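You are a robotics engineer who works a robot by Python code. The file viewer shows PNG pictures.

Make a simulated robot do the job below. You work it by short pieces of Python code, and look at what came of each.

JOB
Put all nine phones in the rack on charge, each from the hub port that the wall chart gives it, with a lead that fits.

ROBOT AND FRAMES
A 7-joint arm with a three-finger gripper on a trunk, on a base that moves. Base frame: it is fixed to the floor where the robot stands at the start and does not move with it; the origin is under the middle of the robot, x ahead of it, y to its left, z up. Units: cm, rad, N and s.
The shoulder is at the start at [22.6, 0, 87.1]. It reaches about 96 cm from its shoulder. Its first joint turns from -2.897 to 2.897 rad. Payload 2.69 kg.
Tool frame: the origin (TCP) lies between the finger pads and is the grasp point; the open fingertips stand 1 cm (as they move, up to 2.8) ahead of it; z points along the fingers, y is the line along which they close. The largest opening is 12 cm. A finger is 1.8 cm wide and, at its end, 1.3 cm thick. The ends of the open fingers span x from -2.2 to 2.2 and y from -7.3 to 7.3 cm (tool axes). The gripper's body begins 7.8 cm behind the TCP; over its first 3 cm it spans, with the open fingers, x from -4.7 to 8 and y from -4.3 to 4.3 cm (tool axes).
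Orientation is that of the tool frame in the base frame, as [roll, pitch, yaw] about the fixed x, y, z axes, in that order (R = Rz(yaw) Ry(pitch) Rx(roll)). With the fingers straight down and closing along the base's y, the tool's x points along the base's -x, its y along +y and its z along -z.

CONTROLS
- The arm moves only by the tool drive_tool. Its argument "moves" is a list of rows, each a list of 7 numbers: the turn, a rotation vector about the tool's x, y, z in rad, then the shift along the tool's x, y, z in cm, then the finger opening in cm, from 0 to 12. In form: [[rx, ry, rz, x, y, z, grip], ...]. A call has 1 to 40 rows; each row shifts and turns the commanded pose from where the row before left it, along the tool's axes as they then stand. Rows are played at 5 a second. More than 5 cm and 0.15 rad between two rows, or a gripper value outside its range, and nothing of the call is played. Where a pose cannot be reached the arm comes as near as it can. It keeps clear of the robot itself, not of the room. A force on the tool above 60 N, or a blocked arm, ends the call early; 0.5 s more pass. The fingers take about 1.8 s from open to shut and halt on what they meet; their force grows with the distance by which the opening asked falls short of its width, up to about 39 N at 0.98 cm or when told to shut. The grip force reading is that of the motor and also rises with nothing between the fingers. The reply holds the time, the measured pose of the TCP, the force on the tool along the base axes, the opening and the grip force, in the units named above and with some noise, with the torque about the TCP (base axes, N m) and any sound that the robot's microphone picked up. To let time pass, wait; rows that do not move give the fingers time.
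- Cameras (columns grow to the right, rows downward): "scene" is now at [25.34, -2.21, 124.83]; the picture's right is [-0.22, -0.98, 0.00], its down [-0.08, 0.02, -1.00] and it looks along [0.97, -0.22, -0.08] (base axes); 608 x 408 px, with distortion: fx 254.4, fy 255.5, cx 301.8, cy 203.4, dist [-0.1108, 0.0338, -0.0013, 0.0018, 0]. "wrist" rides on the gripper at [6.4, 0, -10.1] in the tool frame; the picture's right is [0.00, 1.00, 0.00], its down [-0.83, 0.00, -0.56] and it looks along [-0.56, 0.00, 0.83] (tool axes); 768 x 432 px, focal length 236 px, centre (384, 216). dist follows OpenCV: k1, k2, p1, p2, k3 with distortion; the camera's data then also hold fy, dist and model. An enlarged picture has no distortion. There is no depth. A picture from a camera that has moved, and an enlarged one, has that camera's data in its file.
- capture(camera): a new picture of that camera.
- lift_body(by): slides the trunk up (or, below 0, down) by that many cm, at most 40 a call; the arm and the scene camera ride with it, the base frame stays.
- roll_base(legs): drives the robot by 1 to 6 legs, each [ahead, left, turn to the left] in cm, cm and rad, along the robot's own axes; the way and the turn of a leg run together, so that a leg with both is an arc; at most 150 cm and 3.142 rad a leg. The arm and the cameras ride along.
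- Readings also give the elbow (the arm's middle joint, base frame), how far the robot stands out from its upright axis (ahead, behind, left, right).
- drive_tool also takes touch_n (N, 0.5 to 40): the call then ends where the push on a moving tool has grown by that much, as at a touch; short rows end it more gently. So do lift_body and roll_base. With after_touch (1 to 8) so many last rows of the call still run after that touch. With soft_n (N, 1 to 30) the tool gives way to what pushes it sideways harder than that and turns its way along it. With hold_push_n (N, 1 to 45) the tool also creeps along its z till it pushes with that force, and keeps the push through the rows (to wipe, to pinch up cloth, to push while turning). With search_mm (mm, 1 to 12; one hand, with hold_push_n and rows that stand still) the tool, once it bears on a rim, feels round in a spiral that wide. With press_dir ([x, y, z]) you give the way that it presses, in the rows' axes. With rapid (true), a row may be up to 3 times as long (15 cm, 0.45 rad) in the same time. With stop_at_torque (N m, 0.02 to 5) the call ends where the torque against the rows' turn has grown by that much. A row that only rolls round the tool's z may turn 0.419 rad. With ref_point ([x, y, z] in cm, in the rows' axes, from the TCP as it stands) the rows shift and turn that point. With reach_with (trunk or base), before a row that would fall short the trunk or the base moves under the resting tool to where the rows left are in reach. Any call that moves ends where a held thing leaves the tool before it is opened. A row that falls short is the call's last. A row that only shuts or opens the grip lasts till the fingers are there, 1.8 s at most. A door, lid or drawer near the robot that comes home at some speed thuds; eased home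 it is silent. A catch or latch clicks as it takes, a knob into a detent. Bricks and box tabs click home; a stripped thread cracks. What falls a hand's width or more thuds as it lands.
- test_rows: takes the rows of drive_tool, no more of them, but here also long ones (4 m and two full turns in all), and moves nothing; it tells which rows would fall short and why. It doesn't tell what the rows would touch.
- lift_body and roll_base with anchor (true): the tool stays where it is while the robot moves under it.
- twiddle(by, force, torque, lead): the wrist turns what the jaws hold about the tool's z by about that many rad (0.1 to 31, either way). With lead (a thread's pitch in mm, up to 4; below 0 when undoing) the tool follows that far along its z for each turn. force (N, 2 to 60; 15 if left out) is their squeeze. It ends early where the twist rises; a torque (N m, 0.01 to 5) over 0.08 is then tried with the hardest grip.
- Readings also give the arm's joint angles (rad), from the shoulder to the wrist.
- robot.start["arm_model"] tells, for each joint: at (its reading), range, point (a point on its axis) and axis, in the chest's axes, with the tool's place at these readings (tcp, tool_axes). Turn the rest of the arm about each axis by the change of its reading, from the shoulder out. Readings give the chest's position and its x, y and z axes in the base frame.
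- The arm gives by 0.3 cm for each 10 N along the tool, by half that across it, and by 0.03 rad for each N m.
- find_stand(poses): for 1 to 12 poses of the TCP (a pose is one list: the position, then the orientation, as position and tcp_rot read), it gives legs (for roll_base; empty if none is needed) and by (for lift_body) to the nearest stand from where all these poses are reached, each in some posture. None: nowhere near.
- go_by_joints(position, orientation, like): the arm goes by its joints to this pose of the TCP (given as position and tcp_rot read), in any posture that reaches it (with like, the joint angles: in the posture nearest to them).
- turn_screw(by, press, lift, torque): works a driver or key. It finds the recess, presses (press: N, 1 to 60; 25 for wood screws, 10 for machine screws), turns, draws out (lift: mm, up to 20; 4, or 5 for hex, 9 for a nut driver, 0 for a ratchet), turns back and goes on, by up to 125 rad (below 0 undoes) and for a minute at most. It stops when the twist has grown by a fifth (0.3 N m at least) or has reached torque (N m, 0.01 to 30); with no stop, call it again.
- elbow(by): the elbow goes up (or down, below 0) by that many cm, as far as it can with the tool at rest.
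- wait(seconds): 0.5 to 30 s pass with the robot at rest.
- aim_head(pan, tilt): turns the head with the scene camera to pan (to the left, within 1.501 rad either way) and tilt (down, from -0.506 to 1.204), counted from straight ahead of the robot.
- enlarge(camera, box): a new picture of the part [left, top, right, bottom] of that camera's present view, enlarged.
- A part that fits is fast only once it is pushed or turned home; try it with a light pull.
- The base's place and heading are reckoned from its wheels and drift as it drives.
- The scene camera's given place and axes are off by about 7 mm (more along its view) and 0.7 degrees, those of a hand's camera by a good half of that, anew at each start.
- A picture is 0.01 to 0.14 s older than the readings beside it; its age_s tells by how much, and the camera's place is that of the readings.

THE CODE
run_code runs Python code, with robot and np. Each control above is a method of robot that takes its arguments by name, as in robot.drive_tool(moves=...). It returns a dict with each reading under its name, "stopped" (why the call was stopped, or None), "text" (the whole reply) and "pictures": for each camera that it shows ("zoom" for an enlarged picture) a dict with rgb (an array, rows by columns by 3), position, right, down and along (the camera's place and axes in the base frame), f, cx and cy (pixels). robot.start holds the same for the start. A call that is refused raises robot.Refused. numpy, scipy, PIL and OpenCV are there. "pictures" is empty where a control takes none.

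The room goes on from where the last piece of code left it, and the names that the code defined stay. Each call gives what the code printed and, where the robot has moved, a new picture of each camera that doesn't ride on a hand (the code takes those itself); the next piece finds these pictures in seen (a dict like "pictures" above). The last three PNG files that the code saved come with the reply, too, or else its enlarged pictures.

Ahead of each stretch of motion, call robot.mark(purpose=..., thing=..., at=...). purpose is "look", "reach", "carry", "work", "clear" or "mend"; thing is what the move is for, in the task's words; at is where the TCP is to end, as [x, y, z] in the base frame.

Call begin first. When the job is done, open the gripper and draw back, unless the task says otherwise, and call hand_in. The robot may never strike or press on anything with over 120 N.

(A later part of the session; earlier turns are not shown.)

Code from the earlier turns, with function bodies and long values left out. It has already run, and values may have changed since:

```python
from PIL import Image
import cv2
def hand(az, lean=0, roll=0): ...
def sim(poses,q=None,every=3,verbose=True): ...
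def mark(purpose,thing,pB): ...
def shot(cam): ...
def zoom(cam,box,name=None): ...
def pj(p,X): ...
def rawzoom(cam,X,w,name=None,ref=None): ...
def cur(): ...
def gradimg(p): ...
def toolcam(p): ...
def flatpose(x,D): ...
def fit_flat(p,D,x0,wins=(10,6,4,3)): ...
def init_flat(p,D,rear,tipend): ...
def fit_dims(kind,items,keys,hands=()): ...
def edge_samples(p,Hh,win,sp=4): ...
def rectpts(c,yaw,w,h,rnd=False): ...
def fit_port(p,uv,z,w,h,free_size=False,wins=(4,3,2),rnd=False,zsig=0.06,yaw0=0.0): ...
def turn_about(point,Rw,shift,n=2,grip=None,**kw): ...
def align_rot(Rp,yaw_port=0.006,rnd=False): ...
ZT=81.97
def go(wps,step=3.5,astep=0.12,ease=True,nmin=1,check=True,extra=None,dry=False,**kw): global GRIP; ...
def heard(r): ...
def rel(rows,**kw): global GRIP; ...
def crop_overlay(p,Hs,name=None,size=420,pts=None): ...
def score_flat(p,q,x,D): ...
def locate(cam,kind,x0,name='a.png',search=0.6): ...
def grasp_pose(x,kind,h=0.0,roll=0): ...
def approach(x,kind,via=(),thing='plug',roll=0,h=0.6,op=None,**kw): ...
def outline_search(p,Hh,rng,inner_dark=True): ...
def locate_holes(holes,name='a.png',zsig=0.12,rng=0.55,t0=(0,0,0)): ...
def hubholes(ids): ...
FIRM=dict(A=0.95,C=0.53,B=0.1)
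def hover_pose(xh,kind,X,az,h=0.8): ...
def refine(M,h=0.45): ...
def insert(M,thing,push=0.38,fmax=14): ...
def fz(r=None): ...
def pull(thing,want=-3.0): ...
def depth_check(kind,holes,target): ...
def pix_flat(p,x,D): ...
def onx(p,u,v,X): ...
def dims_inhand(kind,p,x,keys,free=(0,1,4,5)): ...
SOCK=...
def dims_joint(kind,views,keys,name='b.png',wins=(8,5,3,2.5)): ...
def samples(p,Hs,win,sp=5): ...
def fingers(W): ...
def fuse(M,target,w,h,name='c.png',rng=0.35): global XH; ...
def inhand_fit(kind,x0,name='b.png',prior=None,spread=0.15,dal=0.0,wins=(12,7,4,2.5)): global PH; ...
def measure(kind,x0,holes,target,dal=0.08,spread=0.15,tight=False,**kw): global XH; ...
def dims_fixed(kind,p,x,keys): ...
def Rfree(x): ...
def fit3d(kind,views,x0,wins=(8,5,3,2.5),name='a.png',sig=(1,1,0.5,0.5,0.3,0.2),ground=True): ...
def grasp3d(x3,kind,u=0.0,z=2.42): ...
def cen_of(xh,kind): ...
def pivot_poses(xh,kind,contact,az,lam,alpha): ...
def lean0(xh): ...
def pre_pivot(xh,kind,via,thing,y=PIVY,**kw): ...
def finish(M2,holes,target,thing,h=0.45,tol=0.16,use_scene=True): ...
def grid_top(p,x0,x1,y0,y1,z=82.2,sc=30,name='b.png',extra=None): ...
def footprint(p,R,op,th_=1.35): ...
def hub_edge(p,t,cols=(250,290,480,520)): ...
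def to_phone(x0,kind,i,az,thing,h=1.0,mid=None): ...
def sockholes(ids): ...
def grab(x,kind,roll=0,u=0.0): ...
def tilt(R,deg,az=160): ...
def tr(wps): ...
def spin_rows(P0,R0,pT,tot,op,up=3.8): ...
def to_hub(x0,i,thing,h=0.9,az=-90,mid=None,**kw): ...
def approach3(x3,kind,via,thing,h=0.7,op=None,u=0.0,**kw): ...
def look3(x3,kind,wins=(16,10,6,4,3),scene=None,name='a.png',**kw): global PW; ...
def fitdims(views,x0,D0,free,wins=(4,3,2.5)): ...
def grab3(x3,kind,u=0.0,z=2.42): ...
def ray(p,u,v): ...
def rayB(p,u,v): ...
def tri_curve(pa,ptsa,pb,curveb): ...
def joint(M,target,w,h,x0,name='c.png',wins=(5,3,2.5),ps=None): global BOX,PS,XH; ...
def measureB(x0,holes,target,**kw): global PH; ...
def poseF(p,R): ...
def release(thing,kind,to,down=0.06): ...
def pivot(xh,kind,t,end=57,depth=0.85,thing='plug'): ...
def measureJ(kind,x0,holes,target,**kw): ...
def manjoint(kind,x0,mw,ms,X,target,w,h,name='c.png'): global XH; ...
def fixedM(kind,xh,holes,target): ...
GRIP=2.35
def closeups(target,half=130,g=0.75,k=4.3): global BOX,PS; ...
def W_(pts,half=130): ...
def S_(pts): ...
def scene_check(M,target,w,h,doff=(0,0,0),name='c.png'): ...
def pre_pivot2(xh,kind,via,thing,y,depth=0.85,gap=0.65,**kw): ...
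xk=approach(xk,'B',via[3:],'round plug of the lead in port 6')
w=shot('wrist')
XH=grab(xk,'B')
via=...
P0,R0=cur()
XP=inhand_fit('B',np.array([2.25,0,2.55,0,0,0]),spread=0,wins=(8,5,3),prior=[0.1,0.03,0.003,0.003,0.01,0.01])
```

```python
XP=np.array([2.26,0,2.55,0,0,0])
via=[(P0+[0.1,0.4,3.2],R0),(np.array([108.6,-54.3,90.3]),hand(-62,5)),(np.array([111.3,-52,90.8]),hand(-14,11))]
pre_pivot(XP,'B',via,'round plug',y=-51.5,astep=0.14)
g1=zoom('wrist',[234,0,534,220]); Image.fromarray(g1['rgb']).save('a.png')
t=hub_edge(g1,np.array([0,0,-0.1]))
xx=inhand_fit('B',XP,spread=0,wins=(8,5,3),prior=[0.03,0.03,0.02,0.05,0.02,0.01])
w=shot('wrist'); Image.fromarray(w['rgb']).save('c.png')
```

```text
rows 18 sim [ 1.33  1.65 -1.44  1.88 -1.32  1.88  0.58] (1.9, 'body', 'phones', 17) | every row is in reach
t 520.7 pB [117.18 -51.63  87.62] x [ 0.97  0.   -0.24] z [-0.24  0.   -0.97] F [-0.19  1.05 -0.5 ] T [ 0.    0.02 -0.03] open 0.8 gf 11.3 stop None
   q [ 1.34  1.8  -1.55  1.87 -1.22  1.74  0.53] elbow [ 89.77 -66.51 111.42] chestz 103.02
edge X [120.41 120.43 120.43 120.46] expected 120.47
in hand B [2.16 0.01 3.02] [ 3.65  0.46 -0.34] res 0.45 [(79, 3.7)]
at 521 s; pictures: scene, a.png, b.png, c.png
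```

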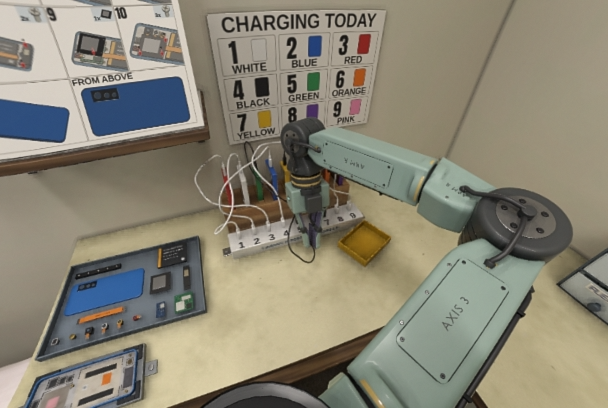

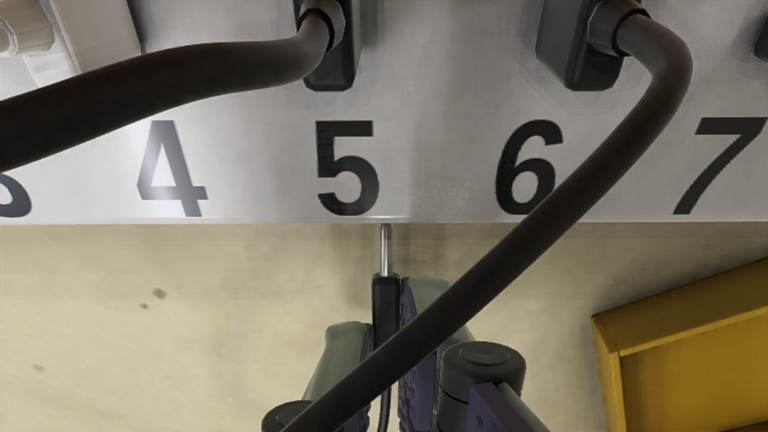

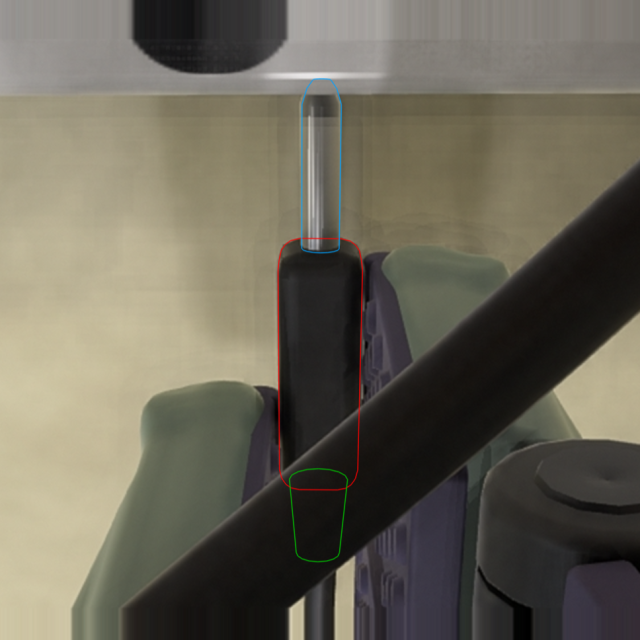

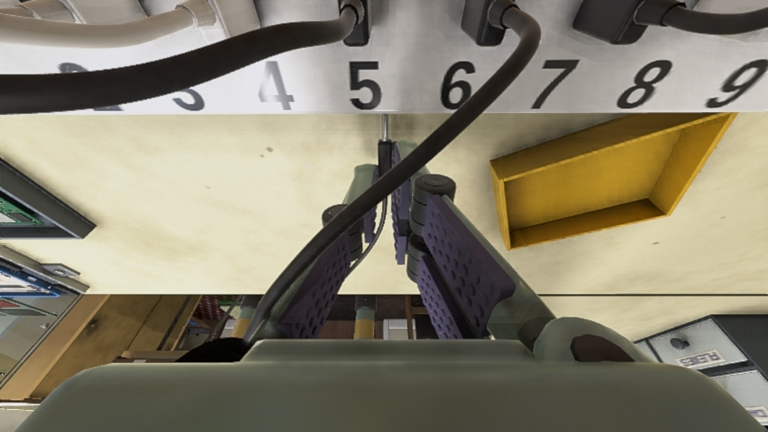

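```python
print(t)
x0=pivot(XP,'B',t,end=65,depth=0.85,thing='round plug')
print(x0[:3],np.degrees(x0[3]))
xx=inhand_fit('B',x0,dal=0.08,spread=0.15)
w=shot('wrist'); Image.fromarray(w['rgb']).save('c.png')
z=rawzoom('scene',np.array([121,-52,90.]),110); Image.fromarray(z['rgb']).save('a.png')
```

```text
[ 0.02  0.   -0.1 ]
t 523.1 pB [118.69 -51.53  89.91] x [ 1.   -0.   -0.04] z [-0.04  0.   -1.  ] F [-2.74 -0.12  0.  ] T [0.06 0.16 0.01] open 0.84 gf 11.5 stop None
   q [ 1.43  1.8  -1.45  1.96 -1.29  1.62  0.55] elbow [ 86.83 -67.14 111.64] chestz 103.02
[1.16 0.   4.09] 65.0
in hand B [ 1.03 -0.    4.3 ] [62.14 -0.6  -0.27] res 0.41 [(93, 62.1), (88, 70.5), (88, 70.4), (87, 70.4), (86, 70.3), (85, 68.3)]
at 523 s; pictures: scene, b.png, c.png, a.png
```

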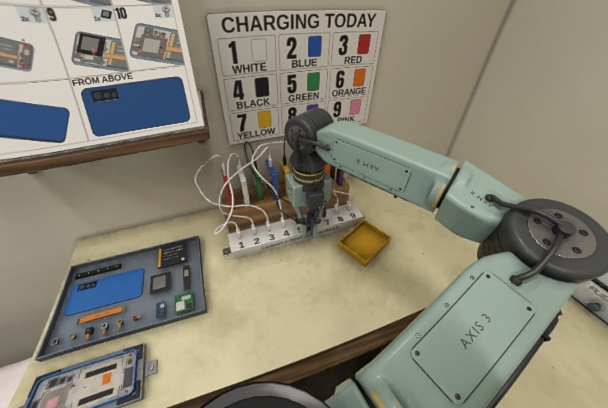

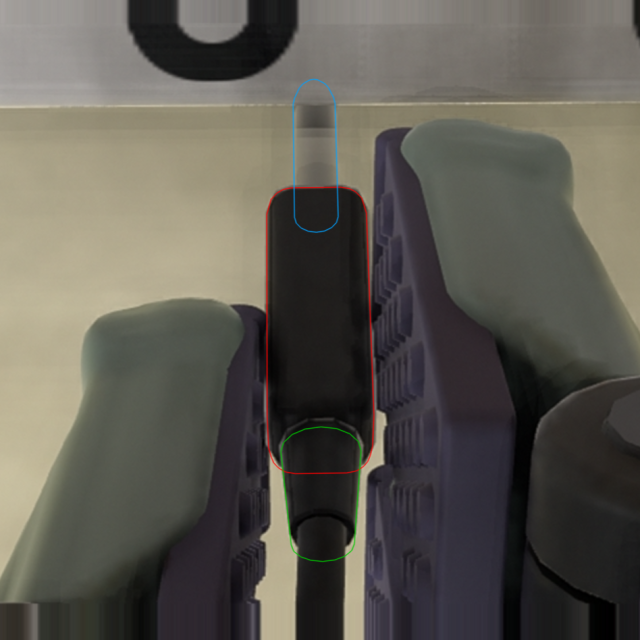

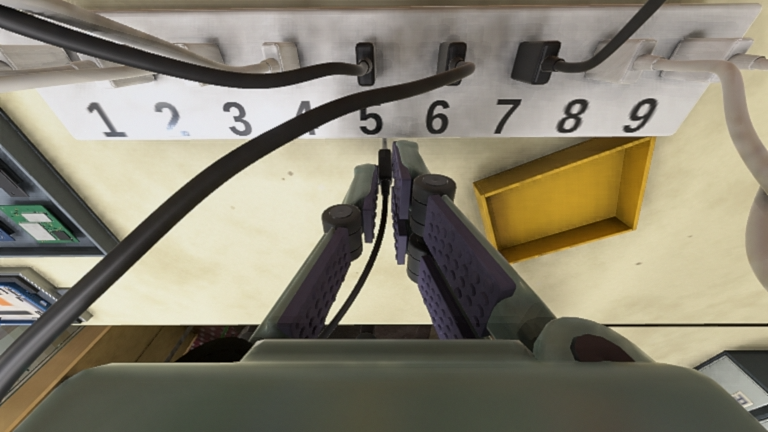

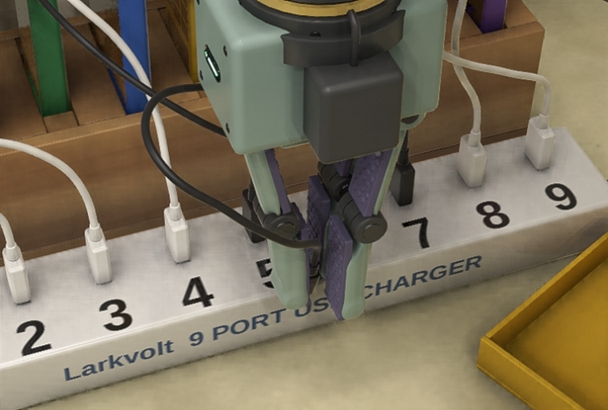

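```python
x0=np.array([1.1,0,4.12,np.radians(69),0,0])
p,R=hover_pose(x0,'B',SOCK[8],-148,1.2); print(p)
P0,R0=cur()
wp=[(P0+[-0.5,0,1.8],R0),(np.array([114,-52,96]),hand(-10,5),FIRM['B']),(np.array([112.5,-54,103.5]),hand(-55,12)),(np.array([118,-57,109.3]),hand(-95,18)),(np.array([126,-58.6,110]),hand(-120,21)),(np.array([132.5,-60.8,109]),hand(-142,21)),(p+[0.5,0.5,2.0],R),(p,R)]
ps=go(wp,dry=True,astep=0.13); sim(ps,every=2)
```

```text
[133.41 -62.41 103.95]
rows 24 sim [ 1.28  2.12 -1.69  1.25 -0.8   1.34  2.51] (4.2, 'body', 'wall', 21) | every row is in reach
0 [118.25 -51.53  91.55] [ 1.44  1.82 -1.42  1.96 -1.26  1.64  0.54] elb [ 86.53 -67.13 112.57] 0.0 (5.0, 'body', 'phones')
2 [113.94 -52.03  96.2 ] [ 1.54  1.9  -1.32  1.99 -1.11  1.72  0.7 ] elb [ 83.07 -66.8  115.44] 0.0 (10.5, 'body', 'phones')
4 [113.13 -52.6   99.05] [ 1.57  1.95 -1.3   1.94 -1.01  1.74  0.88] elb [ 82.01 -66.15 117.36] 0.0 (12.8, 'body', 'phones')
6 [112.66 -53.22 101.24] [ 1.6   2.   -1.3   1.88 -0.92  1.75  1.07] elb [ 81.08 -65.46 119.  ] 0.0 (14.9, 'body', 'phones')
8 [112.5  -53.93 103.31] [ 1.62  2.05 -1.31  1.82 -0.84  1.75  1.24] elb [ 80.29 -64.69 120.57] 0.0 (16.4, 'body', 'shelf')
10 [113.31 -54.89 105.74] [ 1.64  2.1  -1.32  1.73 -0.76  1.74  1.41] elb [ 79.9  -63.91 121.93] 0.0 (17.8, 'body', 'shelf')
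12 [115.53 -56.04 108.09] [ 1.61  2.14 -1.36  1.61 -0.7   1.72  1.58] elb [ 80.85 -63.07 123.17] 0.0 (19.1, 'body', 'shelf')
14 [118.37 -57.11 109.38] [ 1.56  2.16 -1.41  1.5  -0.66  1.69  1.77] elb [ 82.29 -62.62 123.63] 0.0 (17.5, 'body', 'wall')
16 [122.94 -57.98 109.89] [ 1.47  2.16 -1.47  1.39 -0.67  1.62  1.97] elb [ 85.   -62.3  123.46] 0.0 (13.3, 'body', 'wall')
18 [127.73 -59.06 109.94] [ 1.37  2.16 -1.54  1.28 -0.7   1.55  2.18] elb [ 87.97 -61.66 123.26] 0.0 (9.0, 'body', 'wall')
20 [132.02 -60.55 109.18] [ 1.27  2.16 -1.62  1.19 -0.75  1.48  2.39] elb [ 90.7  -60.81 123.02] 0.0 (5.5, 'body', 'wall')
22 [133.77 -62.2  104.88] [ 1.27  2.13 -1.69  1.22 -0.79  1.36  2.51] elb [ 91.18 -61.45 121.8 ] 0.0 (4.3, 'body', 'wall')
23 [133.41 -62.41 103.95] [ 1.28  2.12 -1.69  1.25 -0.8   1.34  2.51] elb [ 90.71 -61.8  121.57] 0.0 (4.6, 'body', 'wall')
at 523 s; pictures: scene
```

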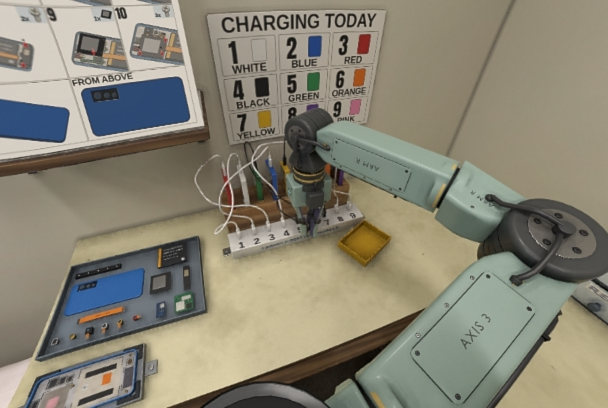

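```python
mark('carry','round plug to the orange phone',p)
r=go(wp[:4],astep=0.13)
w=shot('wrist'); Image.fromarray(w['rgb']).save('c.png'); W_A=w
z=rawzoom('scene',np.array([125,-58,100.]),150); Image.fromarray(z['rgb']).save('a.png'); Z_A=z
xx=inhand_fit('B',x0,dal=0.06,spread=0.1)
```

```text
rows 16 sim [ 1.57  2.16 -1.41  1.51 -0.66  1.69  1.74] (4.9, 'body', 'phones', 0) | every row is in reach
t 526.9 pB [118.14 -57.06 109.24] x [-0.08 -0.95 -0.31] z [ 0.02  0.31 -0.95] F [-0.7   0.18 -1.3 ] T [ 0.04  0.   -0.04] open 0.84 gf 31.3 stop None
   q [ 1.51  1.97 -1.22  1.51 -0.85  1.83  1.89] elbow [ 83.88 -65.57 118.45] chestz 103.11
in hand B [1.07 0.   4.08] [67.01 -0.57 -3.4 ] res 0.37 [(108, 67.0), (107, 67.1), (107, 67.0), (107, 67.0), (107, 66.9), (106, 66.9)]
at 527 s; pictures: scene, c.png, a.png, b.png
```

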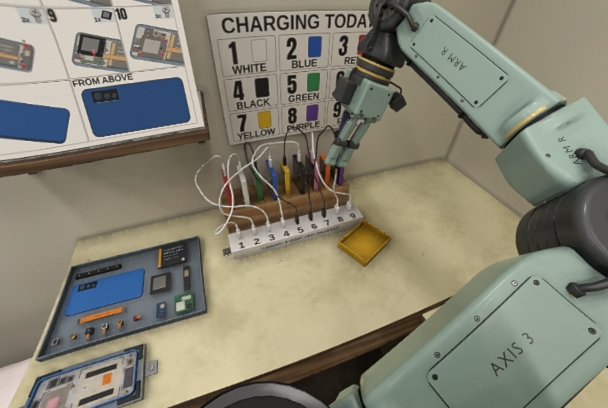

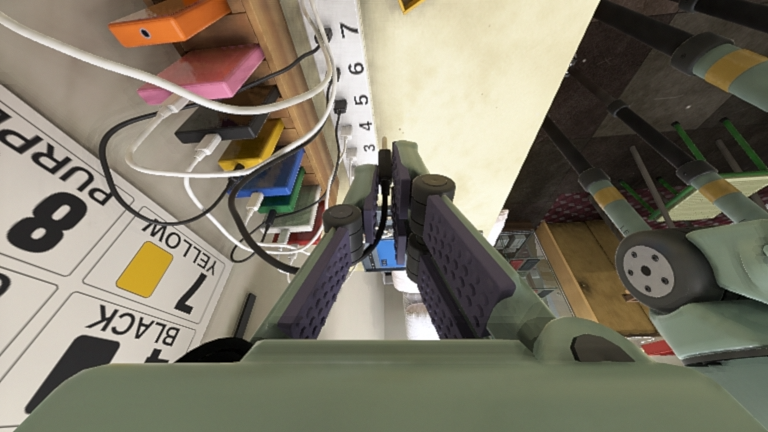

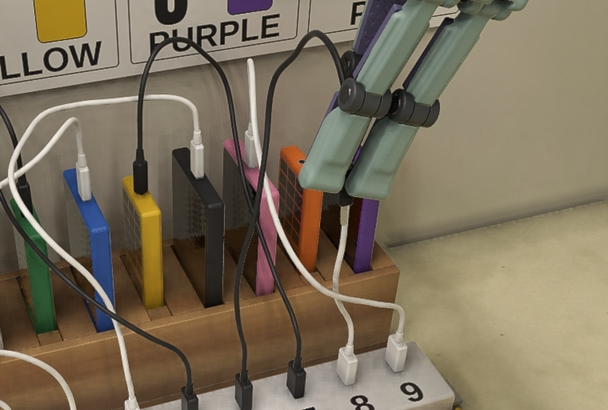

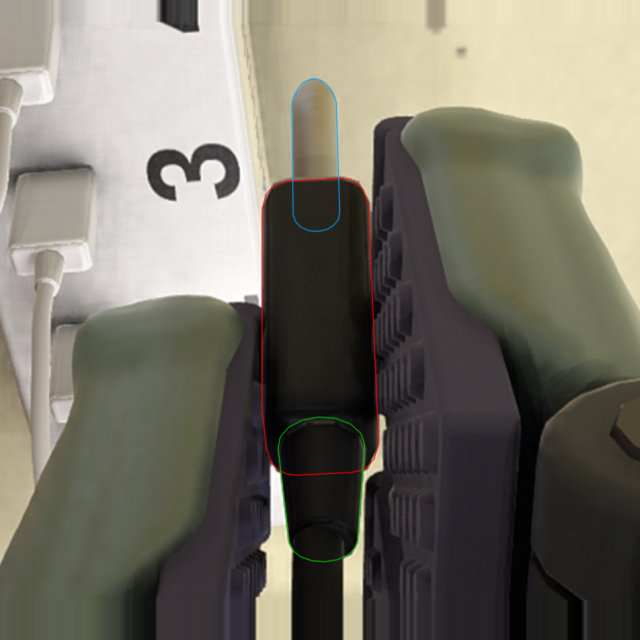

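```python
W1p=np.array([[124.0,-61.4,91.4],[122.9,-59.9,95.7],[122.2,-59.6,101.1],[123.1,-59.9,104.2],[124.6,-61.0,107.0],[125.8,-61.7,107.5],[127.6,-62.7,107.0],[129.5,-63.8,106.9],[132.7,-65.4,105.2]])
W2p=np.array([[123.1,-61.9,93.5],[122.4,-59.4,95.5],[122.4,-56.7,98.7],[123.7,-56.0,101.0],[130.2,-56.8,106.0],[131.8,-57.3,106.1],[133.3,-57.9,105.5]])
im=W_A['rgb'].copy()
for X,c in ((W1p,(255,0,0)),(W2p,(0,160,255))):
    for u in pj(W_A,X): cv2.circle(im,(int(u[0]),int(u[1])),4,c,-1)
Image.fromarray(im).save('a.png')
x0=np.array([1.08,0,4.1,np.radians(67.2),0,0])
p,R=hover_pose(x0,'B',SOCK[8],-148,1.2); print(p)
wp2=[(np.array([126,-58.6,110]),hand(-120,21)),(np.array([132.5,-60.8,109]),hand(-142,22.5)),(p+[0.6,0.5,2.0],R),(p,R)]
ps=go(wp2,dry=True,step=2.8)
```

```text
[133.29 -62.49 103.91]
rows 11 sim [ 1.31  1.99 -1.5   1.27 -0.98  1.41  2.58] (4.4, 'body', 'wall', 8) | every row is in reach
at 527 s; pictures: scene, a.png
```

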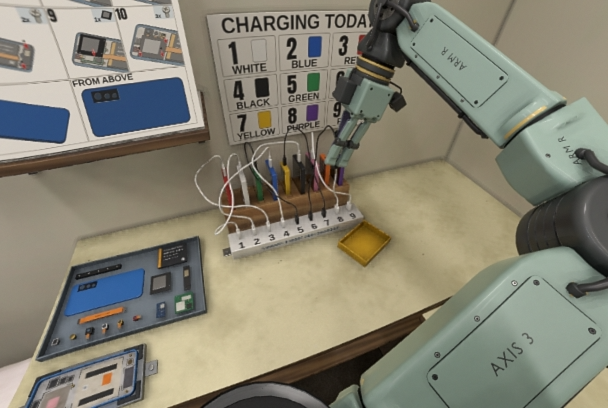

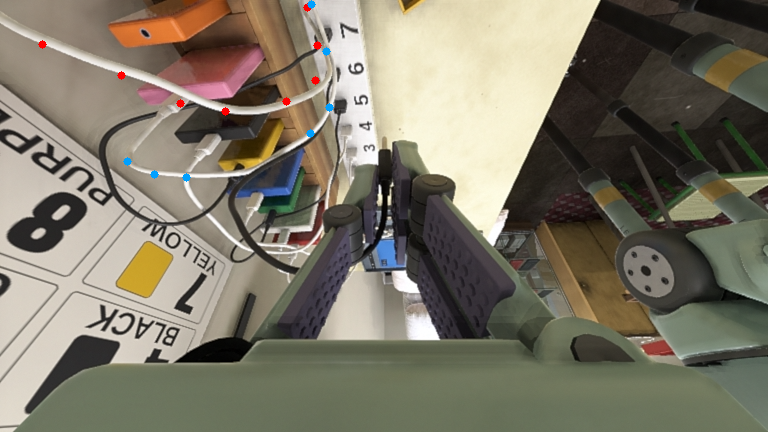

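```python
mark('carry','round plug to the orange phone',p)
r=go(wp2,step=2.8)
w=shot('wrist'); Image.fromarray(w['rgb']).save('c.png')
z=rawzoom('scene',np.array([131,-61,101.]),110); Image.fromarray(z['rgb']).save('a.png')
```

```text
rows 11 sim [ 1.31  1.99 -1.5   1.27 -0.98  1.41  2.58] (4.4, 'body', 'wall', 8) | every row is in reach
t 529.4 pB [133.26 -62.49 103.96] x [-0.78 -0.49 -0.39] z [ 0.33  0.21 -0.92] F [0.54 0.72 0.4 ] T [-0.02 -0.03  0.02] open 0.84 gf 31.5 stop None
   q [ 1.31  1.95 -1.45  1.27 -1.03  1.45  2.61] elbow [ 90.77 -64.71 116.78] chestz 103.01
at 529 s; pictures: scene, c.png, a.png
```

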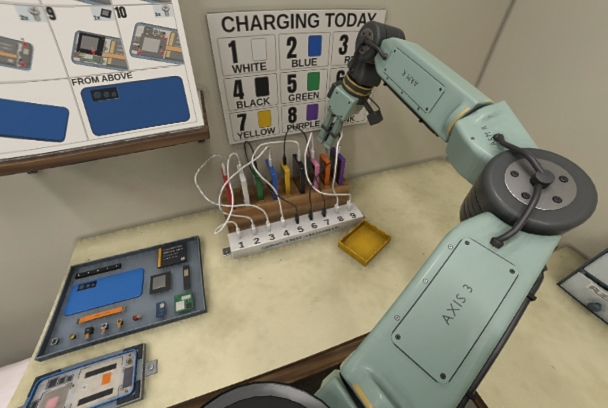

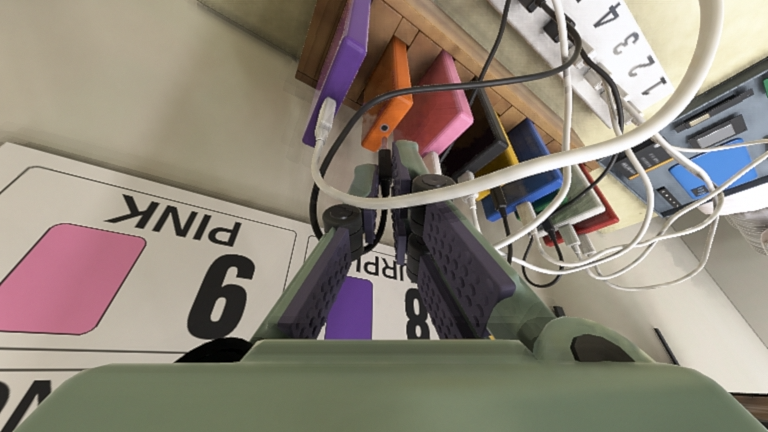

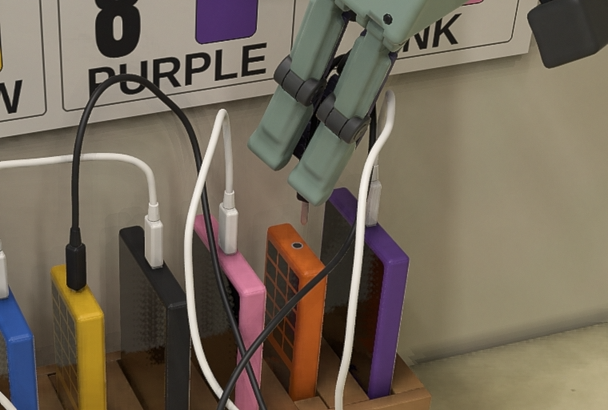

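```python
M2=measureJ('B',x0,sockholes([8]),SOCK[8])
```

```text
in hand B [1.05 0.01 4.16] [66.61 -0.55 -0.22] res 0.63 [(104, 66.6)]
holes offset [0.18 0.14 0.  ] yaw -0.01 size 0.001 res 0.36 each [array([0.16, 0.13])]
  joint 128 [1.09 0.01 4.04] [67.12 -0.53 -2.18] [0.01 0.03]
  joint 128 [1.09 0.01 4.04] [67.12 -0.53 -2.19] [0.01 0.03]
  joint 128 [1.09 0.01 4.04] [67.12 -0.53 -2.19] [0.01 0.03]
scene hole-map [ 0.03 -0.04 -0.  ] tip->hole [ 0.23  0.16 -1.3 ] turn [0.35 0.28 0.  ]
at 529 s; pictures: b.png, a.png, c.png
```

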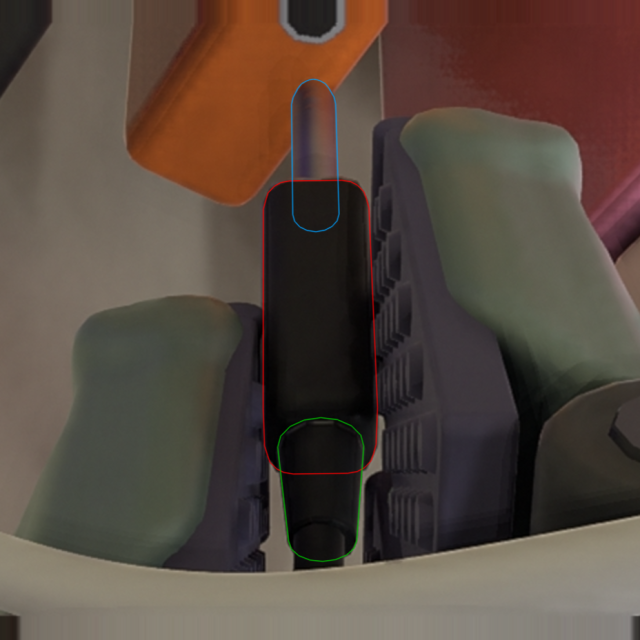

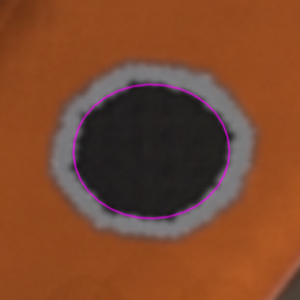

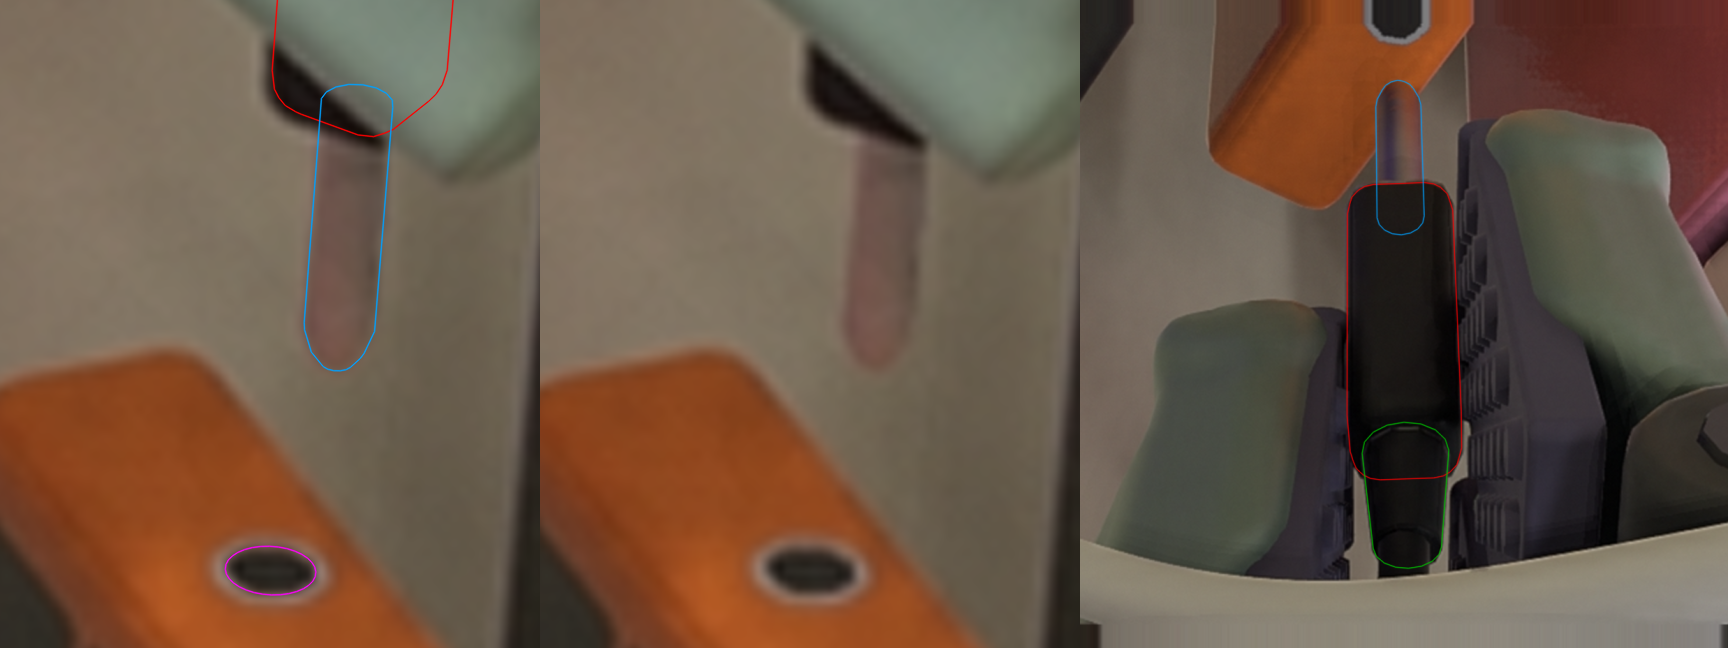

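```python
P0,R0=cur(); mark('work','line up the round plug over the orange phone',P0+M2['X']-M2['tip']+[0,0,0.42])
XF=XH.copy()
refine(M2,0.42)
M3=measureJ('B',XF,sockholes([8]),SOCK[8])
```

```text
t 530.3 pB [133.39 -62.5  102.86] x [-0.78 -0.49 -0.39] z [ 0.33  0.21 -0.92] F [-0.21  0.24 -0.1 ] T [ 0.01  0.   -0.07] open 0.84 gf 31.3 stop None
   q [ 1.31  1.94 -1.46  1.28 -1.04  1.43  2.61] elbow [ 90.94 -64.73 116.11] chestz 103.01
in hand B [1.05 0.01 4.17] [66.46 -0.48 -2.09] res 0.61 [(99, 66.5)]
holes offset [ 0.03  0.07 -0.01] yaw -0.0 size -0.002 res 0.44 each [array([0.02, 0.05])]
  joint 127 [1.12 0.01 3.98] [67.34 -0.46 -2.69] [0.01 0.03]
  joint 127 [1.12 0.01 3.97] [67.34 -0.46 -2.69] [0.01 0.03]
  joint 127 [1.12 0.01 3.97] [67.34 -0.46 -2.74] [0.01 0.03]
scene hole-map [ 0.02 -0.04 -0.  ] tip->hole [ 0.01  0.1  -0.26] turn [0.13 0.2  0.  ]
at 530 s; pictures: scene, b.png, a.png, c.png
```

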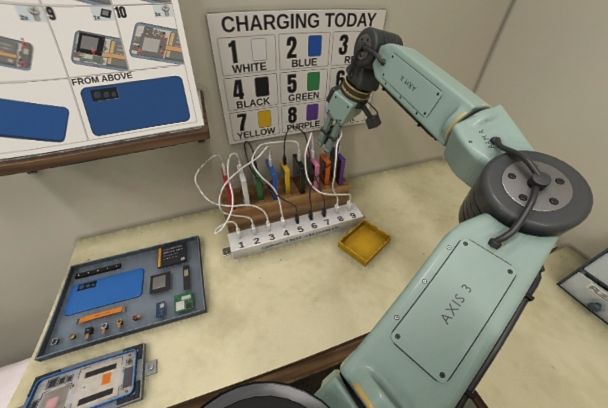

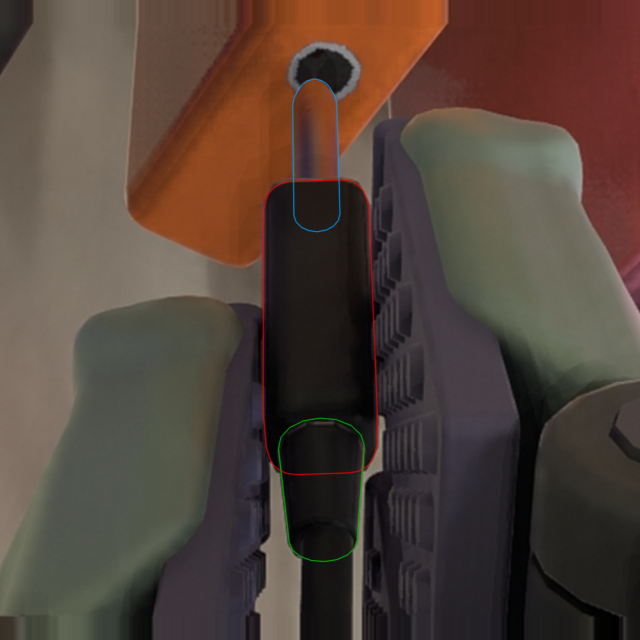

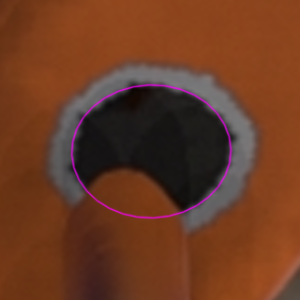

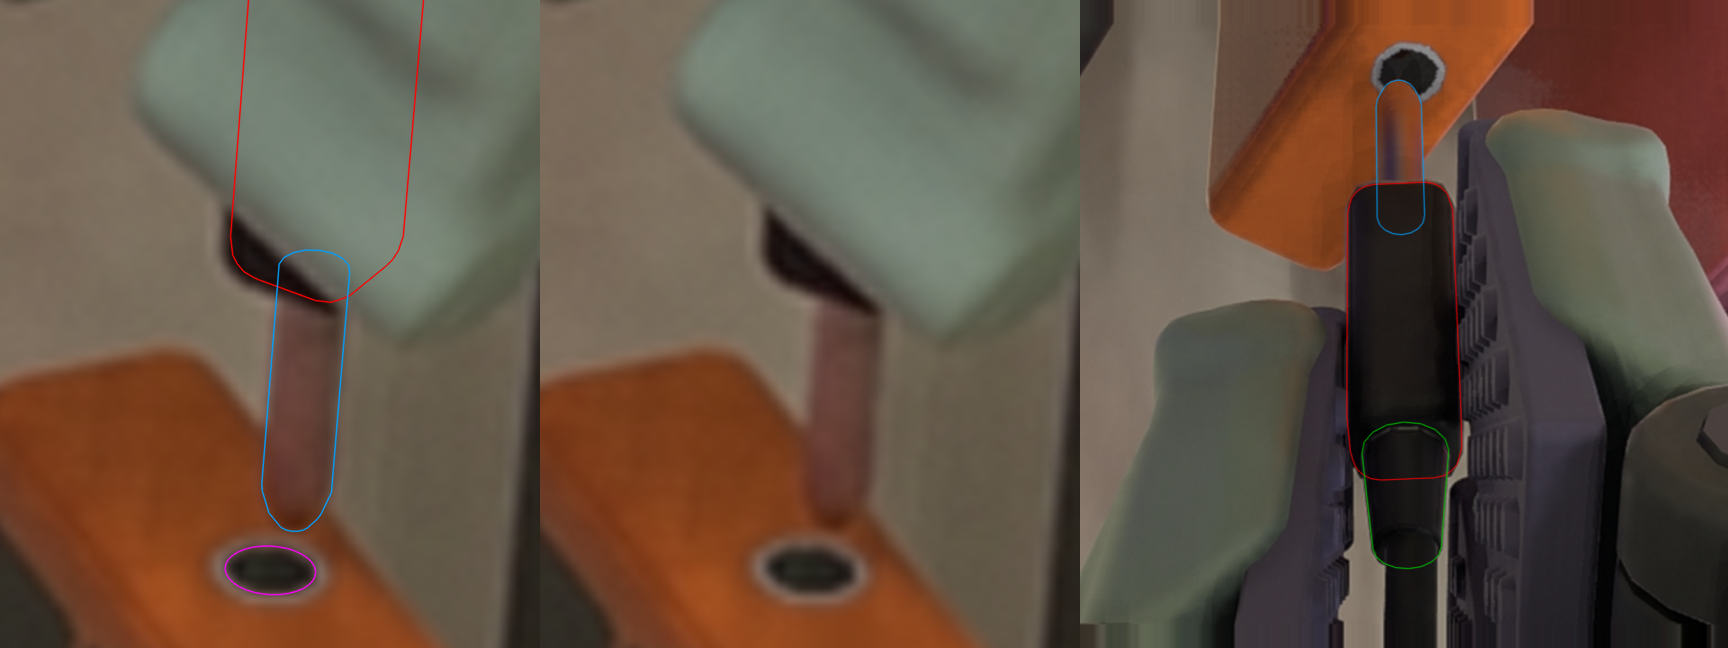

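```python
r=insert(M3,'round plug into the orange phone',push=0.42,fmax=12)
if heard(r): print(pull('round plug',-6))
w=shot('wrist'); Image.fromarray(w['rgb']).save('c.png')
z=rawzoom('scene',np.array([133,-62,99.]),100); Image.fromarray(z['rgb']).save('a.png')
```

```text
t 533.4 pB [133.47 -62.23 101.18] x [-0.78 -0.49 -0.39] z [ 0.33  0.21 -0.92] F [ 0.52 -0.31  7.3 ] T [-0.06 -0.09 -0.03] open 0.84 gf 30.5 stop None
   q [ 1.32  1.91 -1.46  1.32 -1.07  1.41  2.62] elbow [ 90.2  -64.86 115.42] chestz 103.05
   ['heard: snap']
   ['heard: snap']
t 534.3 pB [133.47 -62.16 101.33] x [-0.78 -0.49 -0.39] z [ 0.32  0.21 -0.92] F [-0.28  0.51 -1.  ] T [0.   0.   0.01] open 0.84 gf 31.7 stop None
   q [ 1.32  1.91 -1.46  1.31 -1.06  1.42  2.62] elbow [ 90.41 -65.04 115.44] chestz 103.04
-1.0
at 534 s; pictures: scene, c.png, a.png
```

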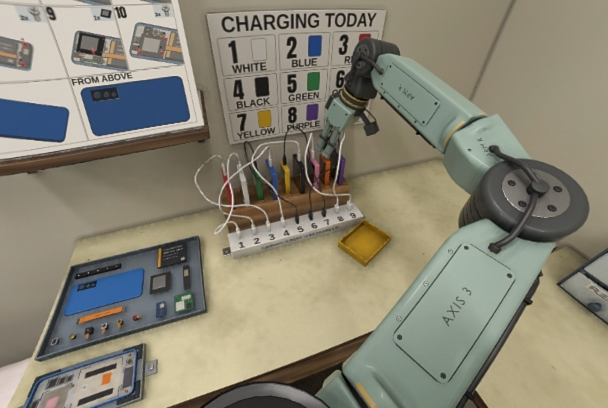

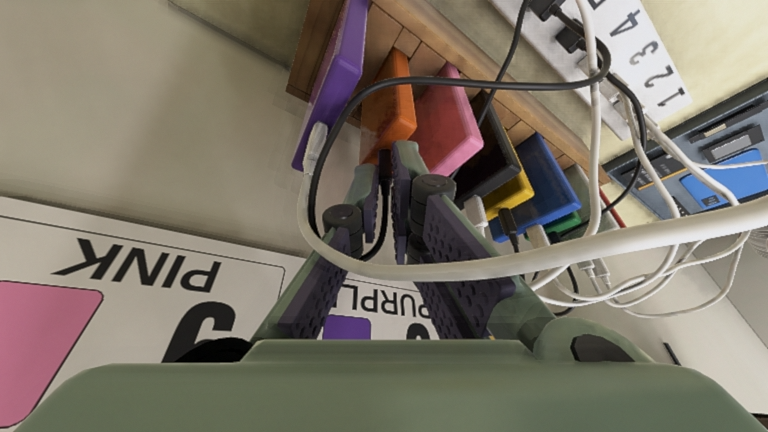

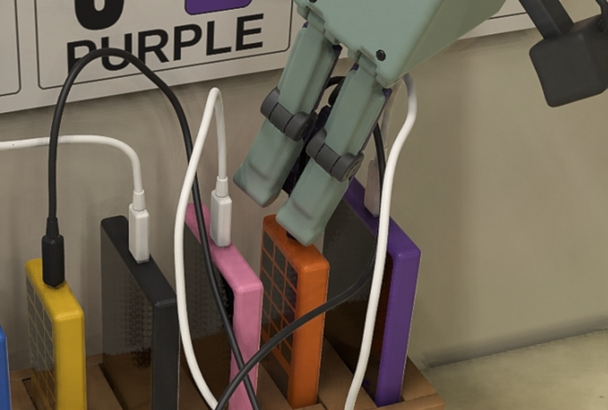

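```python
P0,R0=cur()
top=np.array([130.3,-63.6,112.5])
wp=[(P0-R0[:,2]*3.5+[0,0,0.3],R0,1.75),(P0-R0[:,2]*7+[0.2,0.3,1.0],R0,1.75),(top,tilt(hand(-144,22),6,150),1.75)]
go(wp,dry=True,step=2.5)
mark('clear','round plug in the orange phone',top)
dn=lambda d: list(R0.T@np.array([0,0,-d]))
rel([[0,0,0,*dn(0.1),GRIP],[0,0,0,*dn(0.04),1.75],[0,0,0,0,0,0,1.75]])
r=go(wp,step=2.5)
w=shot('wrist'); Image.fromarray(w['rgb']).save('c.png')
z=rawzoom('scene',np.array([130,-60,101.]),120); Image.fromarray(z['rgb']).save('a.png')
```

```text
rows 7 sim [ 1.38  2.03 -1.32  1.24 -1.    1.53  2.5 ] (5.1, 'body', 'wall', 0) | every row is in reach
t 535.2 pB [133.51 -62.18 101.24] x [-0.78 -0.49 -0.39] z [ 0.33  0.21 -0.92] F [0.67 0.54 0.2 ] T [ 0.01  0.   -0.03] open 1.66 gf 0.1 stop None
   q [ 1.32  1.91 -1.46  1.31 -1.06  1.41  2.62] elbow [ 90.47 -65.06 115.09] chestz 103.05
rows 7 sim [ 1.38  2.03 -1.32  1.24 -1.    1.53  2.5 ] (5.1, 'body', 'wall', 0) | every row is in reach
t 537.1 pB [130.29 -63.59 112.39] x [-0.72 -0.56 -0.41] z [ 0.39  0.17 -0.91] F [-0.05 -0.09  0.3 ] T [0. 0. 0.] open 1.72 gf 0.1 stop None
   q [ 1.37  1.99 -1.27  1.24 -1.06  1.56  2.53] elbow [ 88.53 -64.39 118.86] chestz 103.18
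at 537 s; pictures: scene, c.png, a.png
```

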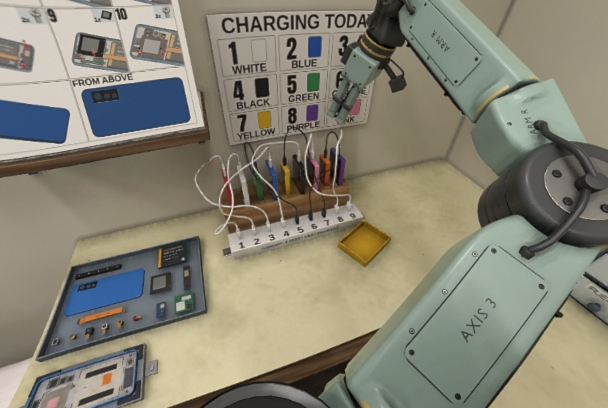

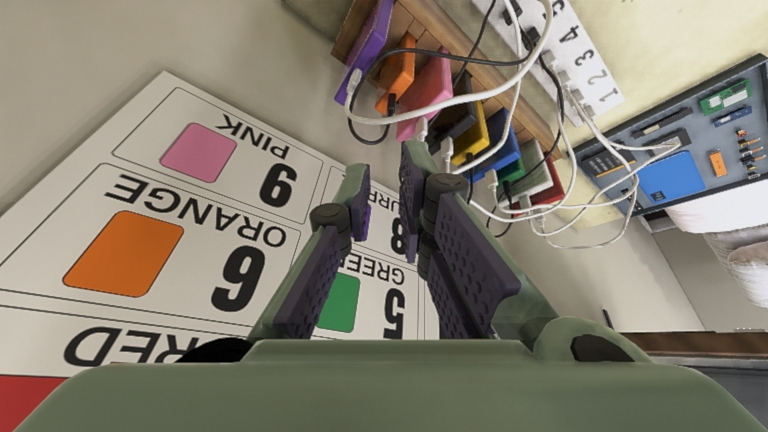

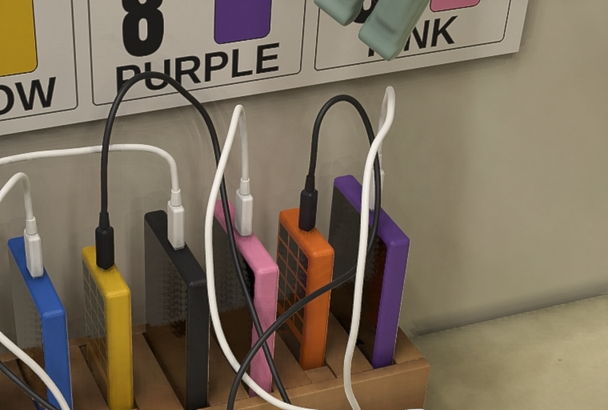

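```python
end=np.array([111,-69,113.]); mark('clear','phones, hub and leads',end)
r=go([(np.array([122,-65.5,114]),tilt(hand(-130,20),6,150),5.0),(end,hand(-115,15),9.0)])
def big(X,wd,n=2):
    acc=[rawzoom('scene',np.array(X,float),wd) for i in range(n)]
    im=np.mean([a['rgb'] for a in acc],0).astype(np.uint8); return cv2.resize(im,None,fx=1.5,fy=1.5,interpolation=cv2.INTER_CUBIC)
Image.fromarray(np.vstack([big([124,-42,88],100),big([124,-59,88],100)])).save('a.png')
Image.fromarray(np.vstack([big([133.8,-42,98],100),big([133.8,-59,98],100)])).save('b.png')
Image.fromarray(cv2.resize(rawzoom('scene',np.array([128,-50,97.]),200)['rgb'],None,fx=2,fy=2,interpolation=cv2.INTER_CUBIC)).save('c.png')
```

```text
rows 8 sim [ 1.68  1.95 -1.13  1.36 -0.97  1.97  1.96] (9.7, 'body', 'wall', 0) | every row is in reach
t 539.2 pB [111.11 -69.   113.17] x [-0.41 -0.87 -0.26] z [ 0.11  0.24 -0.97] F [ 0.31  0.52 -0.2 ] T [0.03 0.03 0.01] open 9.02 gf 0.0 stop None
   q [ 1.67  1.93 -1.1   1.35 -1.    2.    1.98] elbow [ 78.68 -66.05 117.04] chestz 103.14
at 539 s; pictures: scene, a.png, b.png, c.png
```

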